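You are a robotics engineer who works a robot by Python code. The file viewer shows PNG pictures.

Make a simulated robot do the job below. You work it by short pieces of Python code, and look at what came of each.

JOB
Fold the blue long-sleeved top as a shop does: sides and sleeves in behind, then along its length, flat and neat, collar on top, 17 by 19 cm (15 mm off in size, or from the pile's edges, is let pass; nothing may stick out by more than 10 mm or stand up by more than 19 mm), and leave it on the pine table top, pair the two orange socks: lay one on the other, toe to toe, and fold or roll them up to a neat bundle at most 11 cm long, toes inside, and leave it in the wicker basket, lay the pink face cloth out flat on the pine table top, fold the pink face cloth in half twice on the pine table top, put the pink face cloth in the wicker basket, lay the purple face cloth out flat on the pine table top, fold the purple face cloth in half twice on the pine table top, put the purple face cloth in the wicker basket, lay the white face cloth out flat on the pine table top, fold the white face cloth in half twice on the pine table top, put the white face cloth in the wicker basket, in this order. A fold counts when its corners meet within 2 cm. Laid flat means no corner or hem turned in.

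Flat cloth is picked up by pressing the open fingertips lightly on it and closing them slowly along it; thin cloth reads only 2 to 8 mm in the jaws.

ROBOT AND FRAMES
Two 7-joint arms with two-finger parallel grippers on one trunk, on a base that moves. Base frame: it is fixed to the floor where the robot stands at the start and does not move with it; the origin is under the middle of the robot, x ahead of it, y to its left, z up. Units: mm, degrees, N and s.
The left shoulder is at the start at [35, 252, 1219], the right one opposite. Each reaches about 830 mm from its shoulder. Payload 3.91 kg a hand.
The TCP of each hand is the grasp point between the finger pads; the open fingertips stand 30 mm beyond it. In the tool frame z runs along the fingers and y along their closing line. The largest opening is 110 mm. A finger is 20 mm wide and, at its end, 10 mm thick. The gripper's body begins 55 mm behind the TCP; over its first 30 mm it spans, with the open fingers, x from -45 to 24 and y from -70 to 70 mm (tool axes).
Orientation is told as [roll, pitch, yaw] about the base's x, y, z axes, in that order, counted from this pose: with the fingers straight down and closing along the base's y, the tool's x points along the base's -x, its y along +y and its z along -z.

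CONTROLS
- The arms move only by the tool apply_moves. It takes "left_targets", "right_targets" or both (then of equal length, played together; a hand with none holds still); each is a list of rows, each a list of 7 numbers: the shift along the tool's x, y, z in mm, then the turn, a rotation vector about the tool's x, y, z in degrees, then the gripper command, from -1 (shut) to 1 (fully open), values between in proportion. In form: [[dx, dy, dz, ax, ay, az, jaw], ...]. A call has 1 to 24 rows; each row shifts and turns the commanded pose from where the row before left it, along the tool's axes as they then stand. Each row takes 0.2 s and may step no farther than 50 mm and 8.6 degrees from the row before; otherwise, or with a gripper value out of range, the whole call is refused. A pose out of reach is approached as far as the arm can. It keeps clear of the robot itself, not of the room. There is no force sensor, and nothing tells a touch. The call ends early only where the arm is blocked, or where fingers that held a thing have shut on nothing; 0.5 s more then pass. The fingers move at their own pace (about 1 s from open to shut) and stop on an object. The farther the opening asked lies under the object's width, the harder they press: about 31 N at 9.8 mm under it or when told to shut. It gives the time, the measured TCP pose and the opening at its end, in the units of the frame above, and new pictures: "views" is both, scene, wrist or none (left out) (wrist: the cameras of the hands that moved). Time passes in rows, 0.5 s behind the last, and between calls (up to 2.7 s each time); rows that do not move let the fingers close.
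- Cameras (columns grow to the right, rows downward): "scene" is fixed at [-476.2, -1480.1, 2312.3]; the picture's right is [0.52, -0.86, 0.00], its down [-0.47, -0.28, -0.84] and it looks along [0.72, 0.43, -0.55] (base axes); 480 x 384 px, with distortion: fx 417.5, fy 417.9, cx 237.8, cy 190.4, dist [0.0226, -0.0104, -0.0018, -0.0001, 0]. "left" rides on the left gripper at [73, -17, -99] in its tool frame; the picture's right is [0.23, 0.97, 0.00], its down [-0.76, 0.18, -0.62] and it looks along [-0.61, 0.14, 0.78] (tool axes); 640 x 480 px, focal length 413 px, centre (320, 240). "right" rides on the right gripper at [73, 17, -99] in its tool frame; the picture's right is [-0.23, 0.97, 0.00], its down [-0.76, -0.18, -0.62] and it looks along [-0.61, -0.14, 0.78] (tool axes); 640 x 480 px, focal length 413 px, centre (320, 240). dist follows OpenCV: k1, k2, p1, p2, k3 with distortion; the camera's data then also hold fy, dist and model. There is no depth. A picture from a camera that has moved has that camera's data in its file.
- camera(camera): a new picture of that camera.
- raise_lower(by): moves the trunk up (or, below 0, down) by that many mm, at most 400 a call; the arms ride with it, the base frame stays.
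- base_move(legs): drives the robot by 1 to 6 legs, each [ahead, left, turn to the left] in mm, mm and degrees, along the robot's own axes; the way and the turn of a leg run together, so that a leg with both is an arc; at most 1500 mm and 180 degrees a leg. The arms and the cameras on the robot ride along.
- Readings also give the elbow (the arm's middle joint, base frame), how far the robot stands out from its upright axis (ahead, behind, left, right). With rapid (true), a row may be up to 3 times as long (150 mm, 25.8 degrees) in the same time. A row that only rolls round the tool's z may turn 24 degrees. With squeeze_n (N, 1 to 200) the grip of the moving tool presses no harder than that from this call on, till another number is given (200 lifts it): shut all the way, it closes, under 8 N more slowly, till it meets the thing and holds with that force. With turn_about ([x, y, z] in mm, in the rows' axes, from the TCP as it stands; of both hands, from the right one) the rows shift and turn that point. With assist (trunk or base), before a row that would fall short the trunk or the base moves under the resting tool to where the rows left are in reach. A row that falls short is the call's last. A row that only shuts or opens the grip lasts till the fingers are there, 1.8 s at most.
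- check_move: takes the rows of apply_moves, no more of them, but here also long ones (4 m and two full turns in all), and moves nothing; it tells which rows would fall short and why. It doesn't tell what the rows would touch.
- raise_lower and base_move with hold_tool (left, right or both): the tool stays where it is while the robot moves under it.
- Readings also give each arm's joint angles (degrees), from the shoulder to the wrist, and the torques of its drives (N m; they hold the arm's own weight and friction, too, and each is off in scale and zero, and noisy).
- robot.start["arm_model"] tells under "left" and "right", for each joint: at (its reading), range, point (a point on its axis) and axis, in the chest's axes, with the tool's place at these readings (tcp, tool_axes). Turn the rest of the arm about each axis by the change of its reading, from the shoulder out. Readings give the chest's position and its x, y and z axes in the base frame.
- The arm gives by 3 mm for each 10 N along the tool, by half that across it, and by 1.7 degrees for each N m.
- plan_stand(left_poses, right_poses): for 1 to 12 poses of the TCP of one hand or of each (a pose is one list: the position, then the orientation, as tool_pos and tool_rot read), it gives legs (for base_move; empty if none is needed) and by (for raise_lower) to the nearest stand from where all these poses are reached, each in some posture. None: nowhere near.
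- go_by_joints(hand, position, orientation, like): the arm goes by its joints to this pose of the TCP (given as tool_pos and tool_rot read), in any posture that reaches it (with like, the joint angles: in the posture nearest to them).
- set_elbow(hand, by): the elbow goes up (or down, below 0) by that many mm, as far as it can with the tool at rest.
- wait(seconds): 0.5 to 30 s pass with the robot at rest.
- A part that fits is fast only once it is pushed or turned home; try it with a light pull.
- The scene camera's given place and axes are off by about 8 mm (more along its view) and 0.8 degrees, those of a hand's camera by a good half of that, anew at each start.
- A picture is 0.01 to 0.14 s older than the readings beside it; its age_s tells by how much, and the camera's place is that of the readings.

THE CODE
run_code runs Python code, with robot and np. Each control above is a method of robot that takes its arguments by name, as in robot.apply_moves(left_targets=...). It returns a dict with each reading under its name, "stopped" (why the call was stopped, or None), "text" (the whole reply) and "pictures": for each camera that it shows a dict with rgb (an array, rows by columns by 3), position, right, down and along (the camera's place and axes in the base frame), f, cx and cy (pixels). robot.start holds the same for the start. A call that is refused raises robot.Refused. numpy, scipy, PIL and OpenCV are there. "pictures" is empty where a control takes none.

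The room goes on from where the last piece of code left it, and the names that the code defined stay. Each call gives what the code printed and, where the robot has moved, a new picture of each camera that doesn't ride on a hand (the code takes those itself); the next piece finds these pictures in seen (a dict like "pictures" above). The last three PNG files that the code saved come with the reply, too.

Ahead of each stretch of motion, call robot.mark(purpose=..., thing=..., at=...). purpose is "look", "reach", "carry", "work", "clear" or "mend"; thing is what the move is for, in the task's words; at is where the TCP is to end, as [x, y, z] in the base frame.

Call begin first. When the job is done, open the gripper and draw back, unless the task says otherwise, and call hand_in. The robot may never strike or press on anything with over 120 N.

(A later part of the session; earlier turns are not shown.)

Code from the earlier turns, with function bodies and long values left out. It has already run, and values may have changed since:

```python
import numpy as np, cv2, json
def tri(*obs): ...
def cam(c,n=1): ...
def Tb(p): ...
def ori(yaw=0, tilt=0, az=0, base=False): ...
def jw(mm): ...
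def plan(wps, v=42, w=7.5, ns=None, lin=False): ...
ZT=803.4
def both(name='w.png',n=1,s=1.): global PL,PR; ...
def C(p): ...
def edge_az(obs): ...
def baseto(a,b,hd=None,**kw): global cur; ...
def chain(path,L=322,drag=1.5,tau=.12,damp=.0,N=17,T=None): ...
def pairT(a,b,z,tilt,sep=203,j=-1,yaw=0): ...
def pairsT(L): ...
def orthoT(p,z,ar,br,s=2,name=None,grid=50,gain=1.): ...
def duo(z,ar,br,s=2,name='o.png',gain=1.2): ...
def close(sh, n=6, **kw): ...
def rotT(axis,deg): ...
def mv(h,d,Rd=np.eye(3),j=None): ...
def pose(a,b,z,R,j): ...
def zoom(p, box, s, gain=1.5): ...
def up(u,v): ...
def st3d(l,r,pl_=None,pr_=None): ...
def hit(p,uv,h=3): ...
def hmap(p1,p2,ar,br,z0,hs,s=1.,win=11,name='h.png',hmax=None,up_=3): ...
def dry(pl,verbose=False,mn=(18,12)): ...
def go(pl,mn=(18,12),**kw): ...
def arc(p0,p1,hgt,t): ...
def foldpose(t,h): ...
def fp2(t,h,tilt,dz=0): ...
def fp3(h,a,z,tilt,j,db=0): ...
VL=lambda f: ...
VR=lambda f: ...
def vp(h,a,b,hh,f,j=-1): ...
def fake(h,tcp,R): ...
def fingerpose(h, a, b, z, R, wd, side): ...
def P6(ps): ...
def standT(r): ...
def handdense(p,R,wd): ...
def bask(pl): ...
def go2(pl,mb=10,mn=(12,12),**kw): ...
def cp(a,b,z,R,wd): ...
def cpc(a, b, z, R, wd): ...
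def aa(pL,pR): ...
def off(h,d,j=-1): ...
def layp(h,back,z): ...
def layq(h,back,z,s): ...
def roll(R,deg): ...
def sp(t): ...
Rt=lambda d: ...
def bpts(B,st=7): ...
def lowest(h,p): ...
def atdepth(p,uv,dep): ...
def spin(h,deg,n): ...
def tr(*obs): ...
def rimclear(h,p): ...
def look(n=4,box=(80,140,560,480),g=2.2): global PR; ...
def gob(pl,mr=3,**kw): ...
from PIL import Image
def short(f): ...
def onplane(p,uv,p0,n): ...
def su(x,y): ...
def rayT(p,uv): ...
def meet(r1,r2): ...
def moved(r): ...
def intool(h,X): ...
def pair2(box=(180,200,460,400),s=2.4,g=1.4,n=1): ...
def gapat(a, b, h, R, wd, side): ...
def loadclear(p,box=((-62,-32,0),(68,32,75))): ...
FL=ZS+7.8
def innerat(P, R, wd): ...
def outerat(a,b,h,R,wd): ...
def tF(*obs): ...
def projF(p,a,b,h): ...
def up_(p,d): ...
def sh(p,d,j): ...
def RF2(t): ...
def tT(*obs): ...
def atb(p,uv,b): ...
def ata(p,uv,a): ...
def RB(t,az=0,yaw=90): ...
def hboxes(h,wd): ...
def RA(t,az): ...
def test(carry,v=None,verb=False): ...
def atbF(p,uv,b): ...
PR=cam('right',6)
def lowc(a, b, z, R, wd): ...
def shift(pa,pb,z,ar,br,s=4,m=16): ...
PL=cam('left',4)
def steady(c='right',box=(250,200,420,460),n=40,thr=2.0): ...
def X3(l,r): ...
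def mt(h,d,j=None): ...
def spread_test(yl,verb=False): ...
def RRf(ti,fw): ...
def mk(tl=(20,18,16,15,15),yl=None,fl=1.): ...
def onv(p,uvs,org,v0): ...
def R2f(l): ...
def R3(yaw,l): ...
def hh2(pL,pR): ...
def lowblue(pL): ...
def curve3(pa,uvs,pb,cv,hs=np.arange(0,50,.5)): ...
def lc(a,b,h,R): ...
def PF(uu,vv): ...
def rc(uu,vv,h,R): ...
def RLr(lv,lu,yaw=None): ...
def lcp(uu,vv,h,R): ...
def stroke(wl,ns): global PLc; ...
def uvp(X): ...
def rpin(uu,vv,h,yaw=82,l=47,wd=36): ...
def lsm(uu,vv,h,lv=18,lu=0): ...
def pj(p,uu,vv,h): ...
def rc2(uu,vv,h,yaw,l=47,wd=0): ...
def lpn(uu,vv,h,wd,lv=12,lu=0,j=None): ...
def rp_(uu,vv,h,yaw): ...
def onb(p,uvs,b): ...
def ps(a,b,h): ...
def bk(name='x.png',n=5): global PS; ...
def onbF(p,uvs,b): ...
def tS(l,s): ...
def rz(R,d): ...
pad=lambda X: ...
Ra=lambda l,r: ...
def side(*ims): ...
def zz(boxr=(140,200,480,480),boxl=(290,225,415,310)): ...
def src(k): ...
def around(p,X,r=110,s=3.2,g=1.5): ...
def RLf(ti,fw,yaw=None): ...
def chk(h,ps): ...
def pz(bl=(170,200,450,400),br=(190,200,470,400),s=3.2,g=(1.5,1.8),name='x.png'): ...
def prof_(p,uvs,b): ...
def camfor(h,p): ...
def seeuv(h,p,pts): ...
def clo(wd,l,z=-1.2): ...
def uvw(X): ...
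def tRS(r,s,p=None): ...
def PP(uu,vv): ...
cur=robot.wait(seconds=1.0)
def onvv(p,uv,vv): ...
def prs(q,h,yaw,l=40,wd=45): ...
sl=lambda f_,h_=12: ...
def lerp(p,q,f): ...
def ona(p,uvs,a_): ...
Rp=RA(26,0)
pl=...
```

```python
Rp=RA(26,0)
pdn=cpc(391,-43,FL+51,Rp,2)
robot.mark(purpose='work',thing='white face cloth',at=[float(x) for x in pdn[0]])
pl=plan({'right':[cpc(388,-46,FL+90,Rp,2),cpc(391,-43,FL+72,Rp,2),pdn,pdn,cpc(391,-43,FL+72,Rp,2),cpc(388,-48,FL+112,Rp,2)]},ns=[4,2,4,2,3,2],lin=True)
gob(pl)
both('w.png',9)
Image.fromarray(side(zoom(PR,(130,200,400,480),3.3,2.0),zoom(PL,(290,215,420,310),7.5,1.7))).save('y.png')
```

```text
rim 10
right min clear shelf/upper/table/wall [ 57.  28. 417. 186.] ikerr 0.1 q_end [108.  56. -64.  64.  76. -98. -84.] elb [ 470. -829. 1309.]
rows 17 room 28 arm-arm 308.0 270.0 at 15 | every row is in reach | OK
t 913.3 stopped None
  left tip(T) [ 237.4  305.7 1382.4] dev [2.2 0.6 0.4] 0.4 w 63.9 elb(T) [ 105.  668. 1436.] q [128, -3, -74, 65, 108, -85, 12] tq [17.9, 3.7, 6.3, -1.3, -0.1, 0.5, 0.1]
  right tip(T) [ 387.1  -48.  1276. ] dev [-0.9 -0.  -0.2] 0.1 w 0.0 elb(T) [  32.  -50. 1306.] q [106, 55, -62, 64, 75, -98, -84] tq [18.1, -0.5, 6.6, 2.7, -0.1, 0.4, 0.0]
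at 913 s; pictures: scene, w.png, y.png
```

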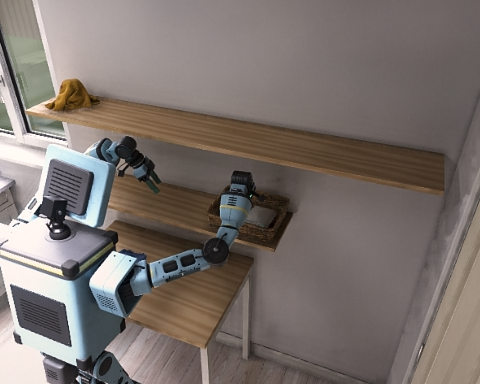

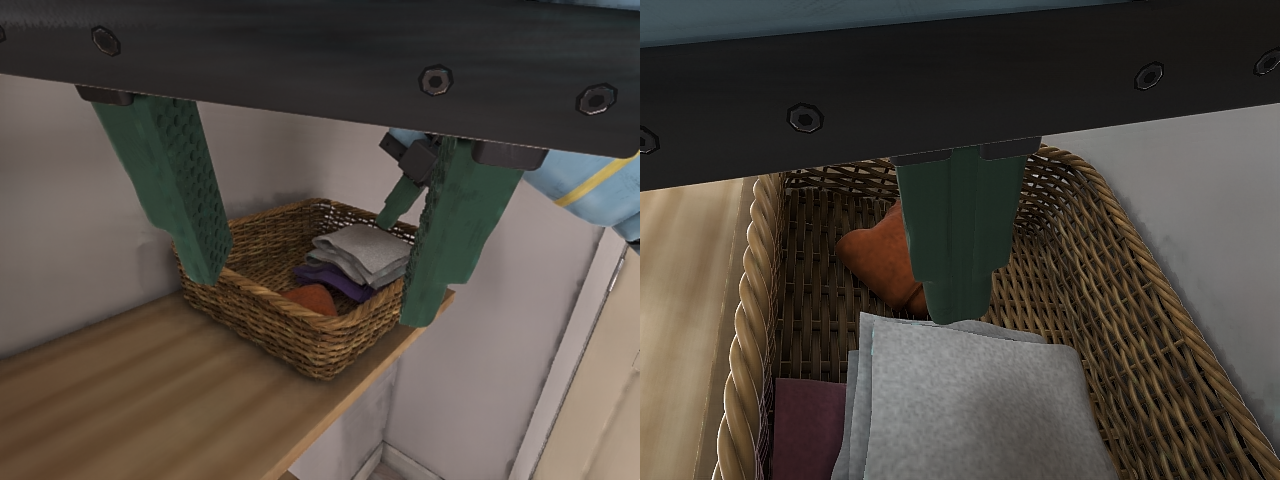

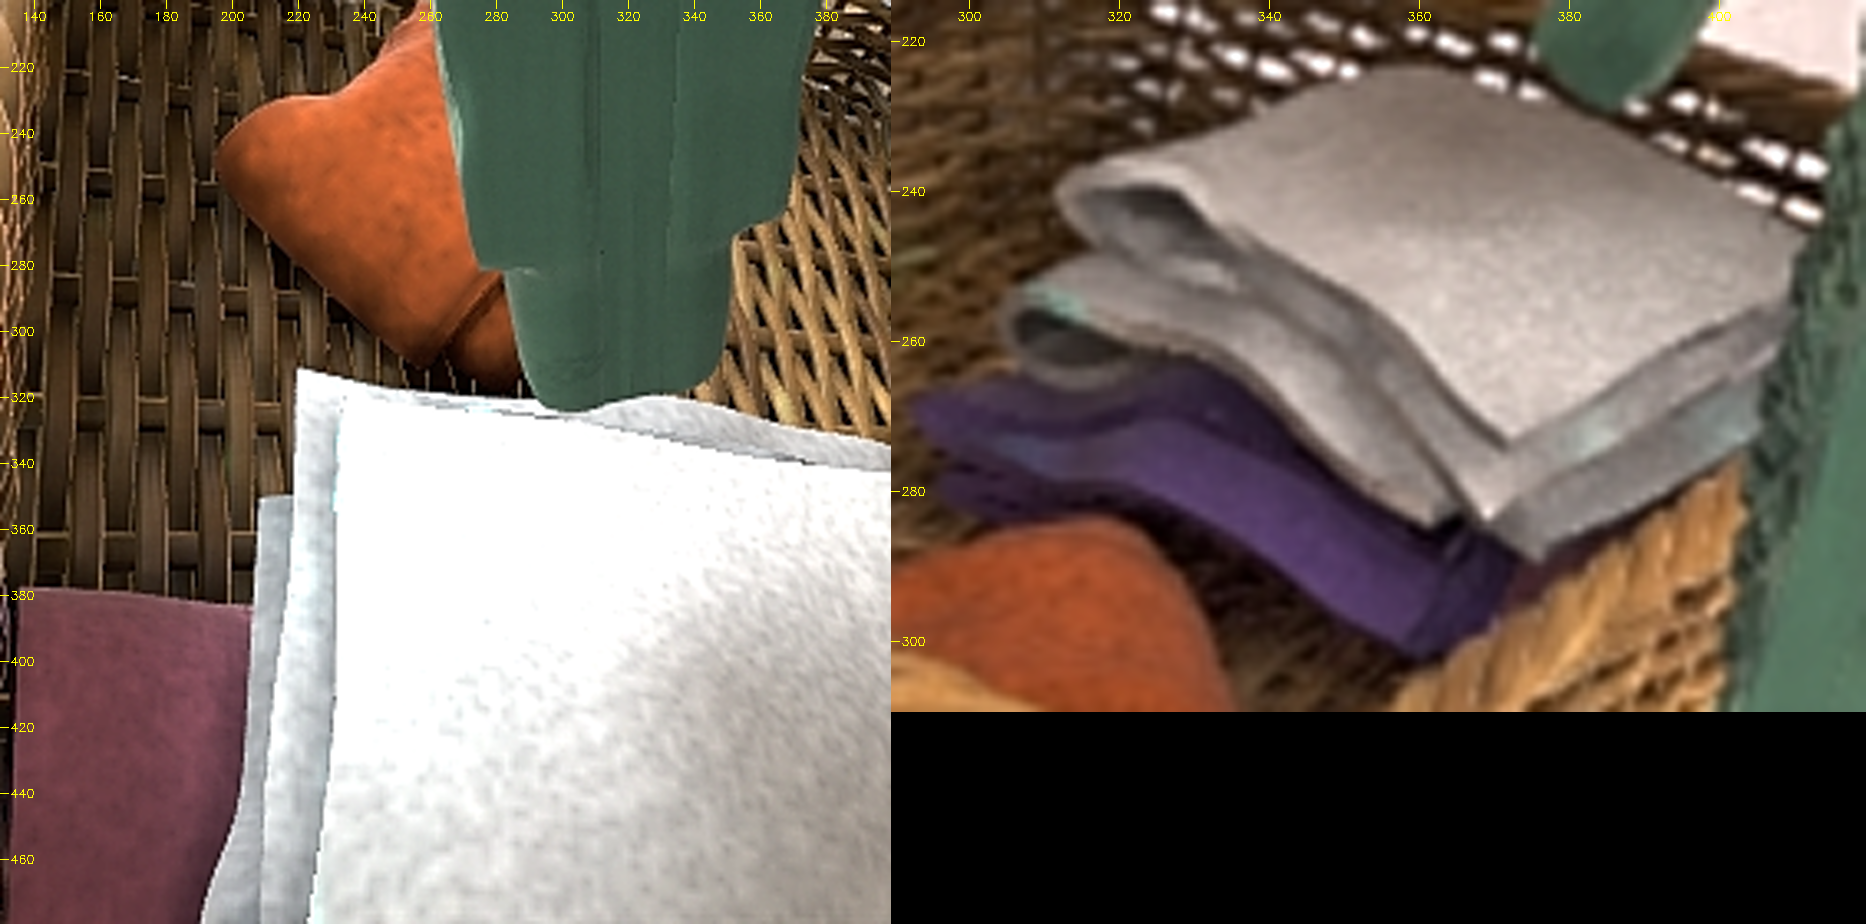

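```python
c={'top':tF((PR,(233,321)),(PL,(372,273.8))),'third':tF((PR,(219.5,311)),(PL,(369,284))),'bottom':tF((PR,(208,350)),(PL,(376,289.5)))}
for k,v in c.items(): print(k,v)
P=np.array([v[0] for v in c.values()]);print(np.linalg.norm(P[:,None]-P[None],axis=2).round(1));print(np.linalg.norm(P[:,None,:2]-P[None,:,:2],axis=2).round(1))
for b in (-20,-25,-30): print(onbF(PL,[(361.5,285)],b))
```

```text
top (array([374.1, -27.7,  60.7]), [3.1, 3.1])
third (array([371. , -16.8,  51.1]), [3.4, 3.4])
bottom (array([367.2, -31.5,  39.2]), [3.8, 3.8])
[[ 0.  14.9 22.9]
 [14.9  0.  19.3]
 [22.9 19.3  0. ]]
[[ 0.  11.3  7.9]
 [11.3  0.  15.2]
 [ 7.9 15.2  0. ]]
[[380.0, -20.0, 43]]
[[382.0, -25.0, 40]]
[[385.0, -30.0, 37]]
at 913 s; pictures: none, as the robot has not moved
```

```python
wr=[pose(352,-44,1296,RA(34,0),jw(20)),pose(290,-20,1300,RA(42,0),jw(60)),pose(190,40,1250,RA(36,0),1.0)]
wl=[pose(205,350,1330,ori(-52,24,-52),jw(80)),pose(160,440,1220,ori(-28,12,-28),jw(100)),pose(115,565,1075,ori(0,0,0),1.0)]
pl=plan({'right':wr,'left':wl})
print([rimclear('right',p)[0] for p in pl['right']]);dry(pl,mn=(12,12))
```

```text
[45, 42, 44, 43, 48, 58, 71, 84, 86, 89, 90, 96]
left min clear shelf/upper/table/wall [137.  35. 357. 306.] ikerr 0.1 q_end [ 116.   33. -102.  130.  101.  -79.   94.] elb [ 411.   92. 1349.]
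right min clear shelf/upper/table/wall [118.  28. 426. 189.] ikerr 0.0 q_end [ 98.  90. -55. 128.  90. -90. -52.] elb [ 301. -929. 1277.]
rows 11 room 37 arm-arm 271.0 268.0 at 5 | every row is in reach | OK
at 913 s; pictures: scene
```

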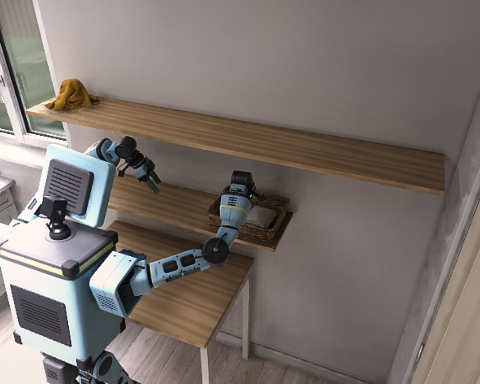

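```python
robot.mark(purpose='clear',thing='white face cloth',at=[float(x) for x in wr[-1][0]])
gob(pl)
both('w.png',5,1.4)
```

```text
rim 42
left min clear shelf/upper/table/wall [137.  35. 357. 306.] ikerr 0.1 q_end [ 116.   33. -102.  130.  101.  -79.   94.] elb [ 411.   92. 1349.]
right min clear shelf/upper/table/wall [118.  28. 426. 189.] ikerr 0.0 q_end [ 98.  90. -55. 128.  90. -90. -52.] elb [ 301. -929. 1277.]
rows 11 room 37 arm-arm 271.0 268.0 at 5 | every row is in reach | OK
t 916.6 stopped None
  left tip(T) [ 116.4  564.5 1075.7] dev [ 1.4 -0.5  0.7] 0.5 w 108.0 elb(T) [ 106.  867. 1356.] q [118, 33, -104, 130, 102, -78, 94] tq [16.3, -0.5, 6.7, -0.4, -0.1, -0.0, 0.1]
  right tip(T) [ 189.5   39.6 1250. ] dev [-0.7 -0.5 -0.1] 0.4 w 110.1 elb(T) [-153. -125. 1275.] q [101, 91, -57, 128, 90, -90, -52] tq [8.6, -0.3, 6.5, -1.7, -0.4, 0.4, -0.0]
at 917 s; pictures: scene, w.png
```

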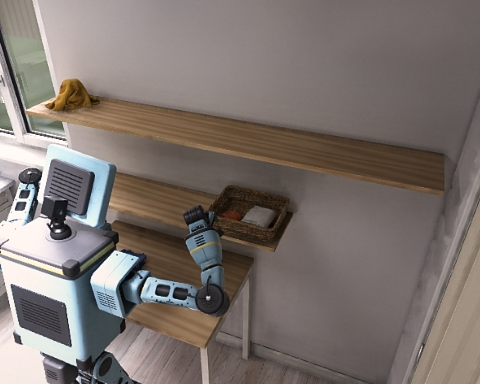

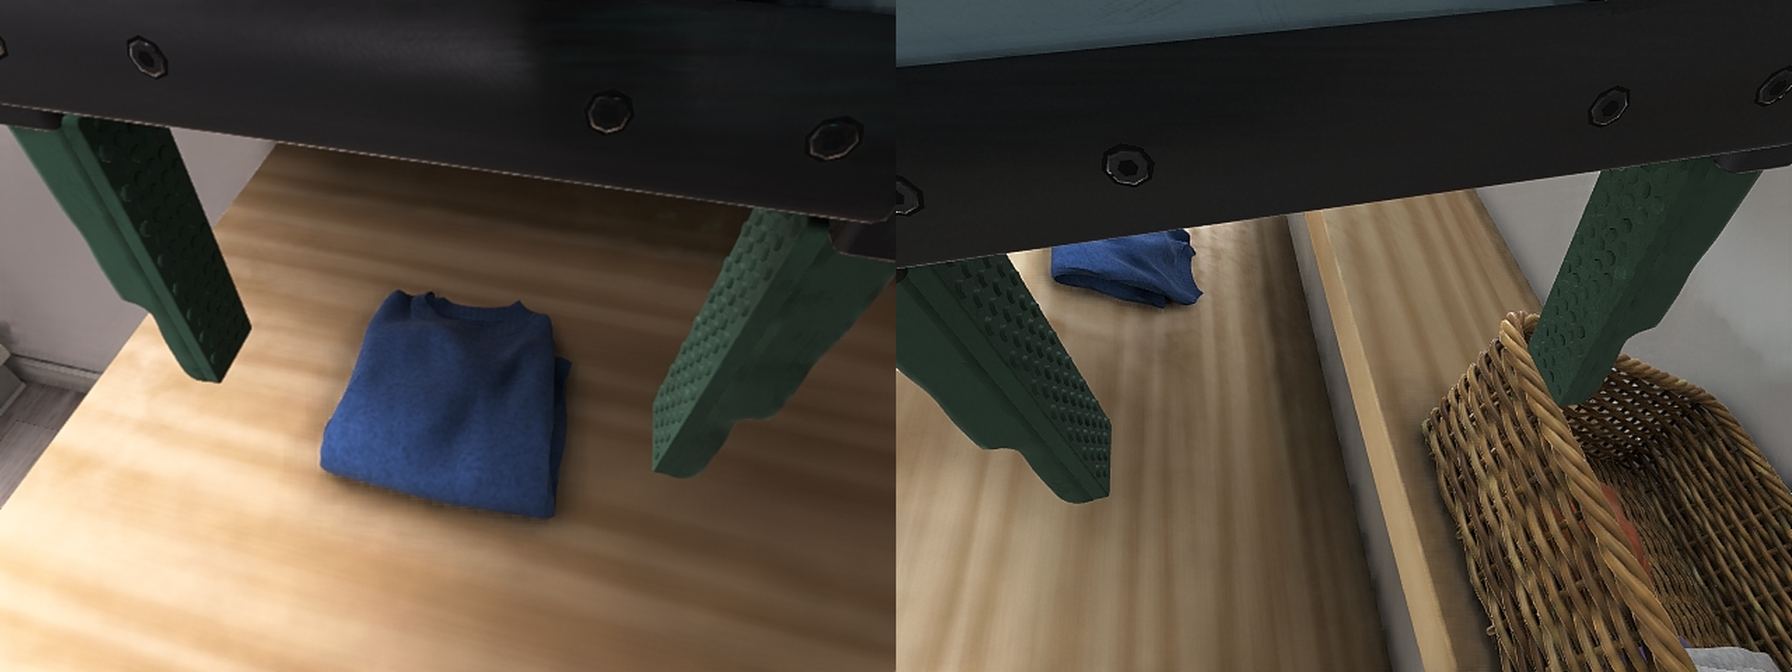

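```python
both('w.png',9);PS=cam('scene',9)
B=cv2.resize(np.clip(PS['rgb'][175:255,205:300]*1.8,0,255).astype(np.uint8),None,fx=6,fy=6,interpolation=cv2.INTER_CUBIC)
Image.fromarray(side(zoom(PL,(215,195,425,385),4,1.8),zoom(PR,(100,150,230,230),4,1.8),B)).save('y.png')
im=PL['rgb'][::-1,::-1].astype(int);m=((im[...,2]>im[...,0]+15)&(im[...,2]>im[...,1]+8)).astype(np.uint8);m[:190]=0;m[:,:215]=0;m[:,425:]=0
m=cv2.morphologyEx(m,cv2.MORPH_OPEN,np.ones((2,2),np.uint8))
cs=max(cv2.findContours(m,cv2.RETR_EXTERNAL,cv2.CHAIN_APPROX_NONE)[0],key=len)[:,0]
for h in (10,20,30):
    X=hit(PL,cs,h);print(h,X.min(0),X.max(0),cv2.minAreaRect(X.astype(np.float32)))
```

```text
10 [196.  505.4] [391.4 682.2] ((291.5214538574219, 597.3134765625), (193.6122589111328, 178.1776580810547), 4.197687149047852)
20 [191.9 506.4] [382.2 678.6] ((284.9478759765625, 595.9069213867188), (188.54580688476562, 173.5426788330078), 4.181623458862305)
30 [187.8 507.3] [373.1 675. ] ((278.2942199707031, 594.5497436523438), (183.62315368652344, 169.02597045898438), 4.292584419250488)
at 917 s; pictures: w.png, y.png
```

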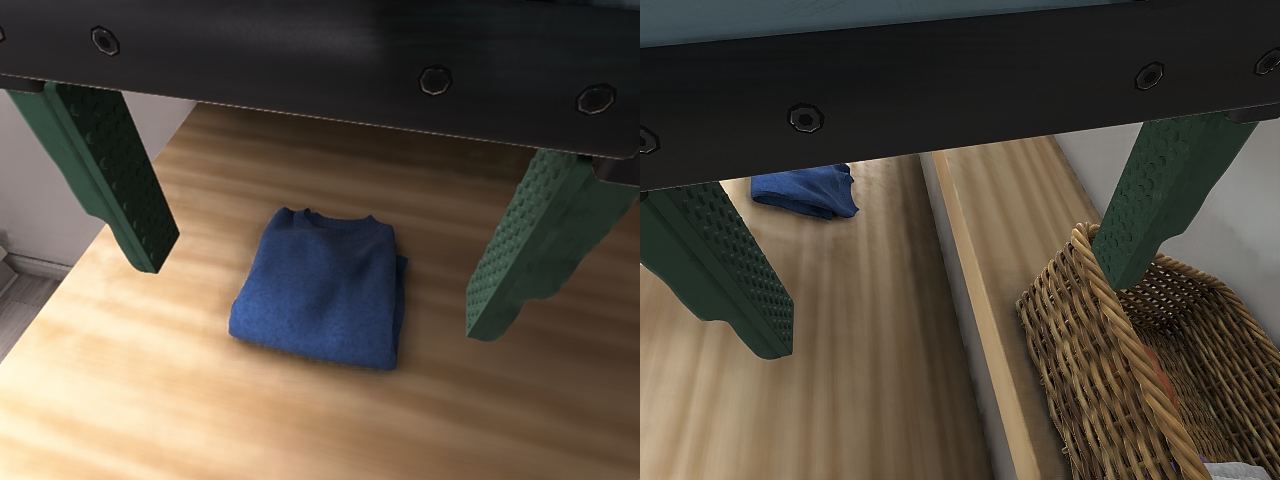

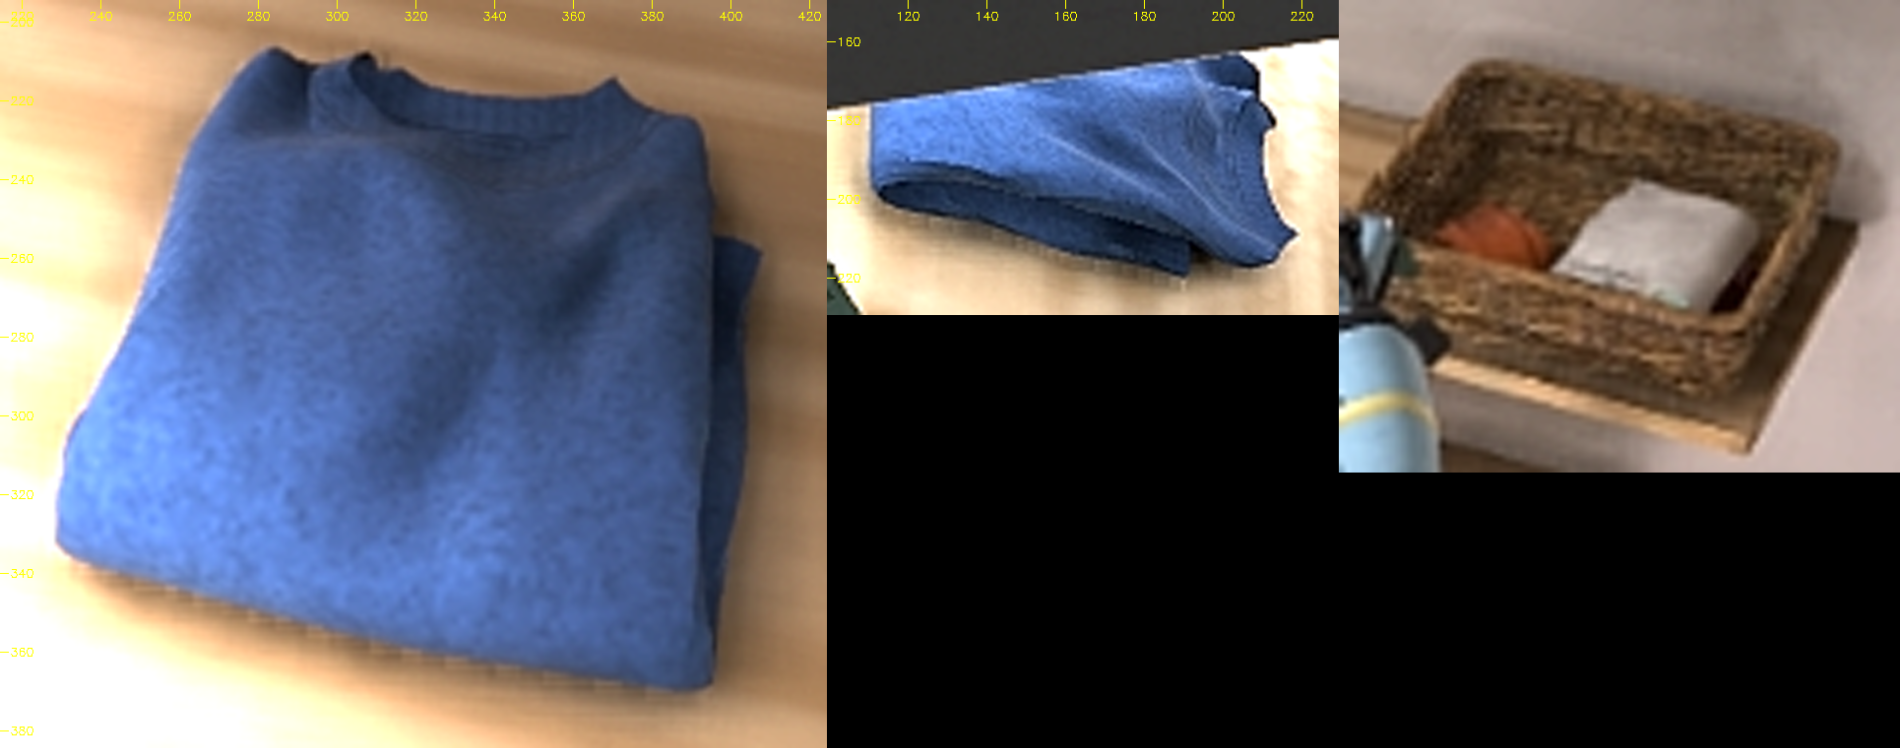

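```python
def tT(*o):
    X,e=tri(*[(C(p),up(*uv)) for p,uv in o]);return (Tb(X)-[0,0,ZT]).round(1),e
print('lower corner',tT((PL,(407.3,258.5)),(PR,(191,219.5))))
print('collar tip',tT((PL,(370.5,214)),(PR,(219,209))))
for h in (2,5,8): print('low',h,hit(PL,[(407.3,258.5),(404,300),(396,360)],h).tolist())
for h in (10,15,20,25): print('up',h,hit(PL,[(392,228),(395,255),(394,290),(391.5,330),(395,365)],h).tolist())
for h in (10,20): print('left',h,hit(PL,[(283,207),(262,236),(247,280),(231,308),(229,333)],h).tolist())
```

```text
lower corner (array([343.9, 508.1,   5.7]), [1.6, 1.6])
collar tip (array([405.8, 561.3,   2.9]), [1.0, 1.0])
low 2 [[344.7, 507.4], [287.0, 505.3], [216.3, 505.8]]
low 5 [[342.4, 507.7], [285.1, 505.6], [214.9, 506.1]]
low 8 [[340.1, 508.0], [283.2, 505.8], [213.6, 506.3]]
up 10 [[381.0, 531.2], [340.3, 522.7], [292.1, 518.0], [243.6, 514.8], [207.4, 506.9]]
up 15 [[376.5, 531.4], [336.3, 522.9], [288.8, 518.4], [240.9, 515.1], [205.2, 507.3]]
up 20 [[372.1, 531.5], [332.4, 523.2], [285.5, 518.7], [238.2, 515.5], [203.0, 507.8]]
up 25 [[367.7, 531.7], [328.5, 523.4], [282.2, 519.0], [235.6, 515.8], [200.8, 508.3]]
left 10 [[383.8, 672.1], [331.4, 683.1], [266.9, 679.3], [229.4, 683.8], [201.8, 675.4]]
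left 20 [[374.9, 668.8], [323.8, 679.5], [261.0, 675.8], [224.4, 680.2], [197.5, 671.9]]
at 917 s; pictures: none, as the robot has not moved
```

Request:
hand_in()

```text
Handed in.
```

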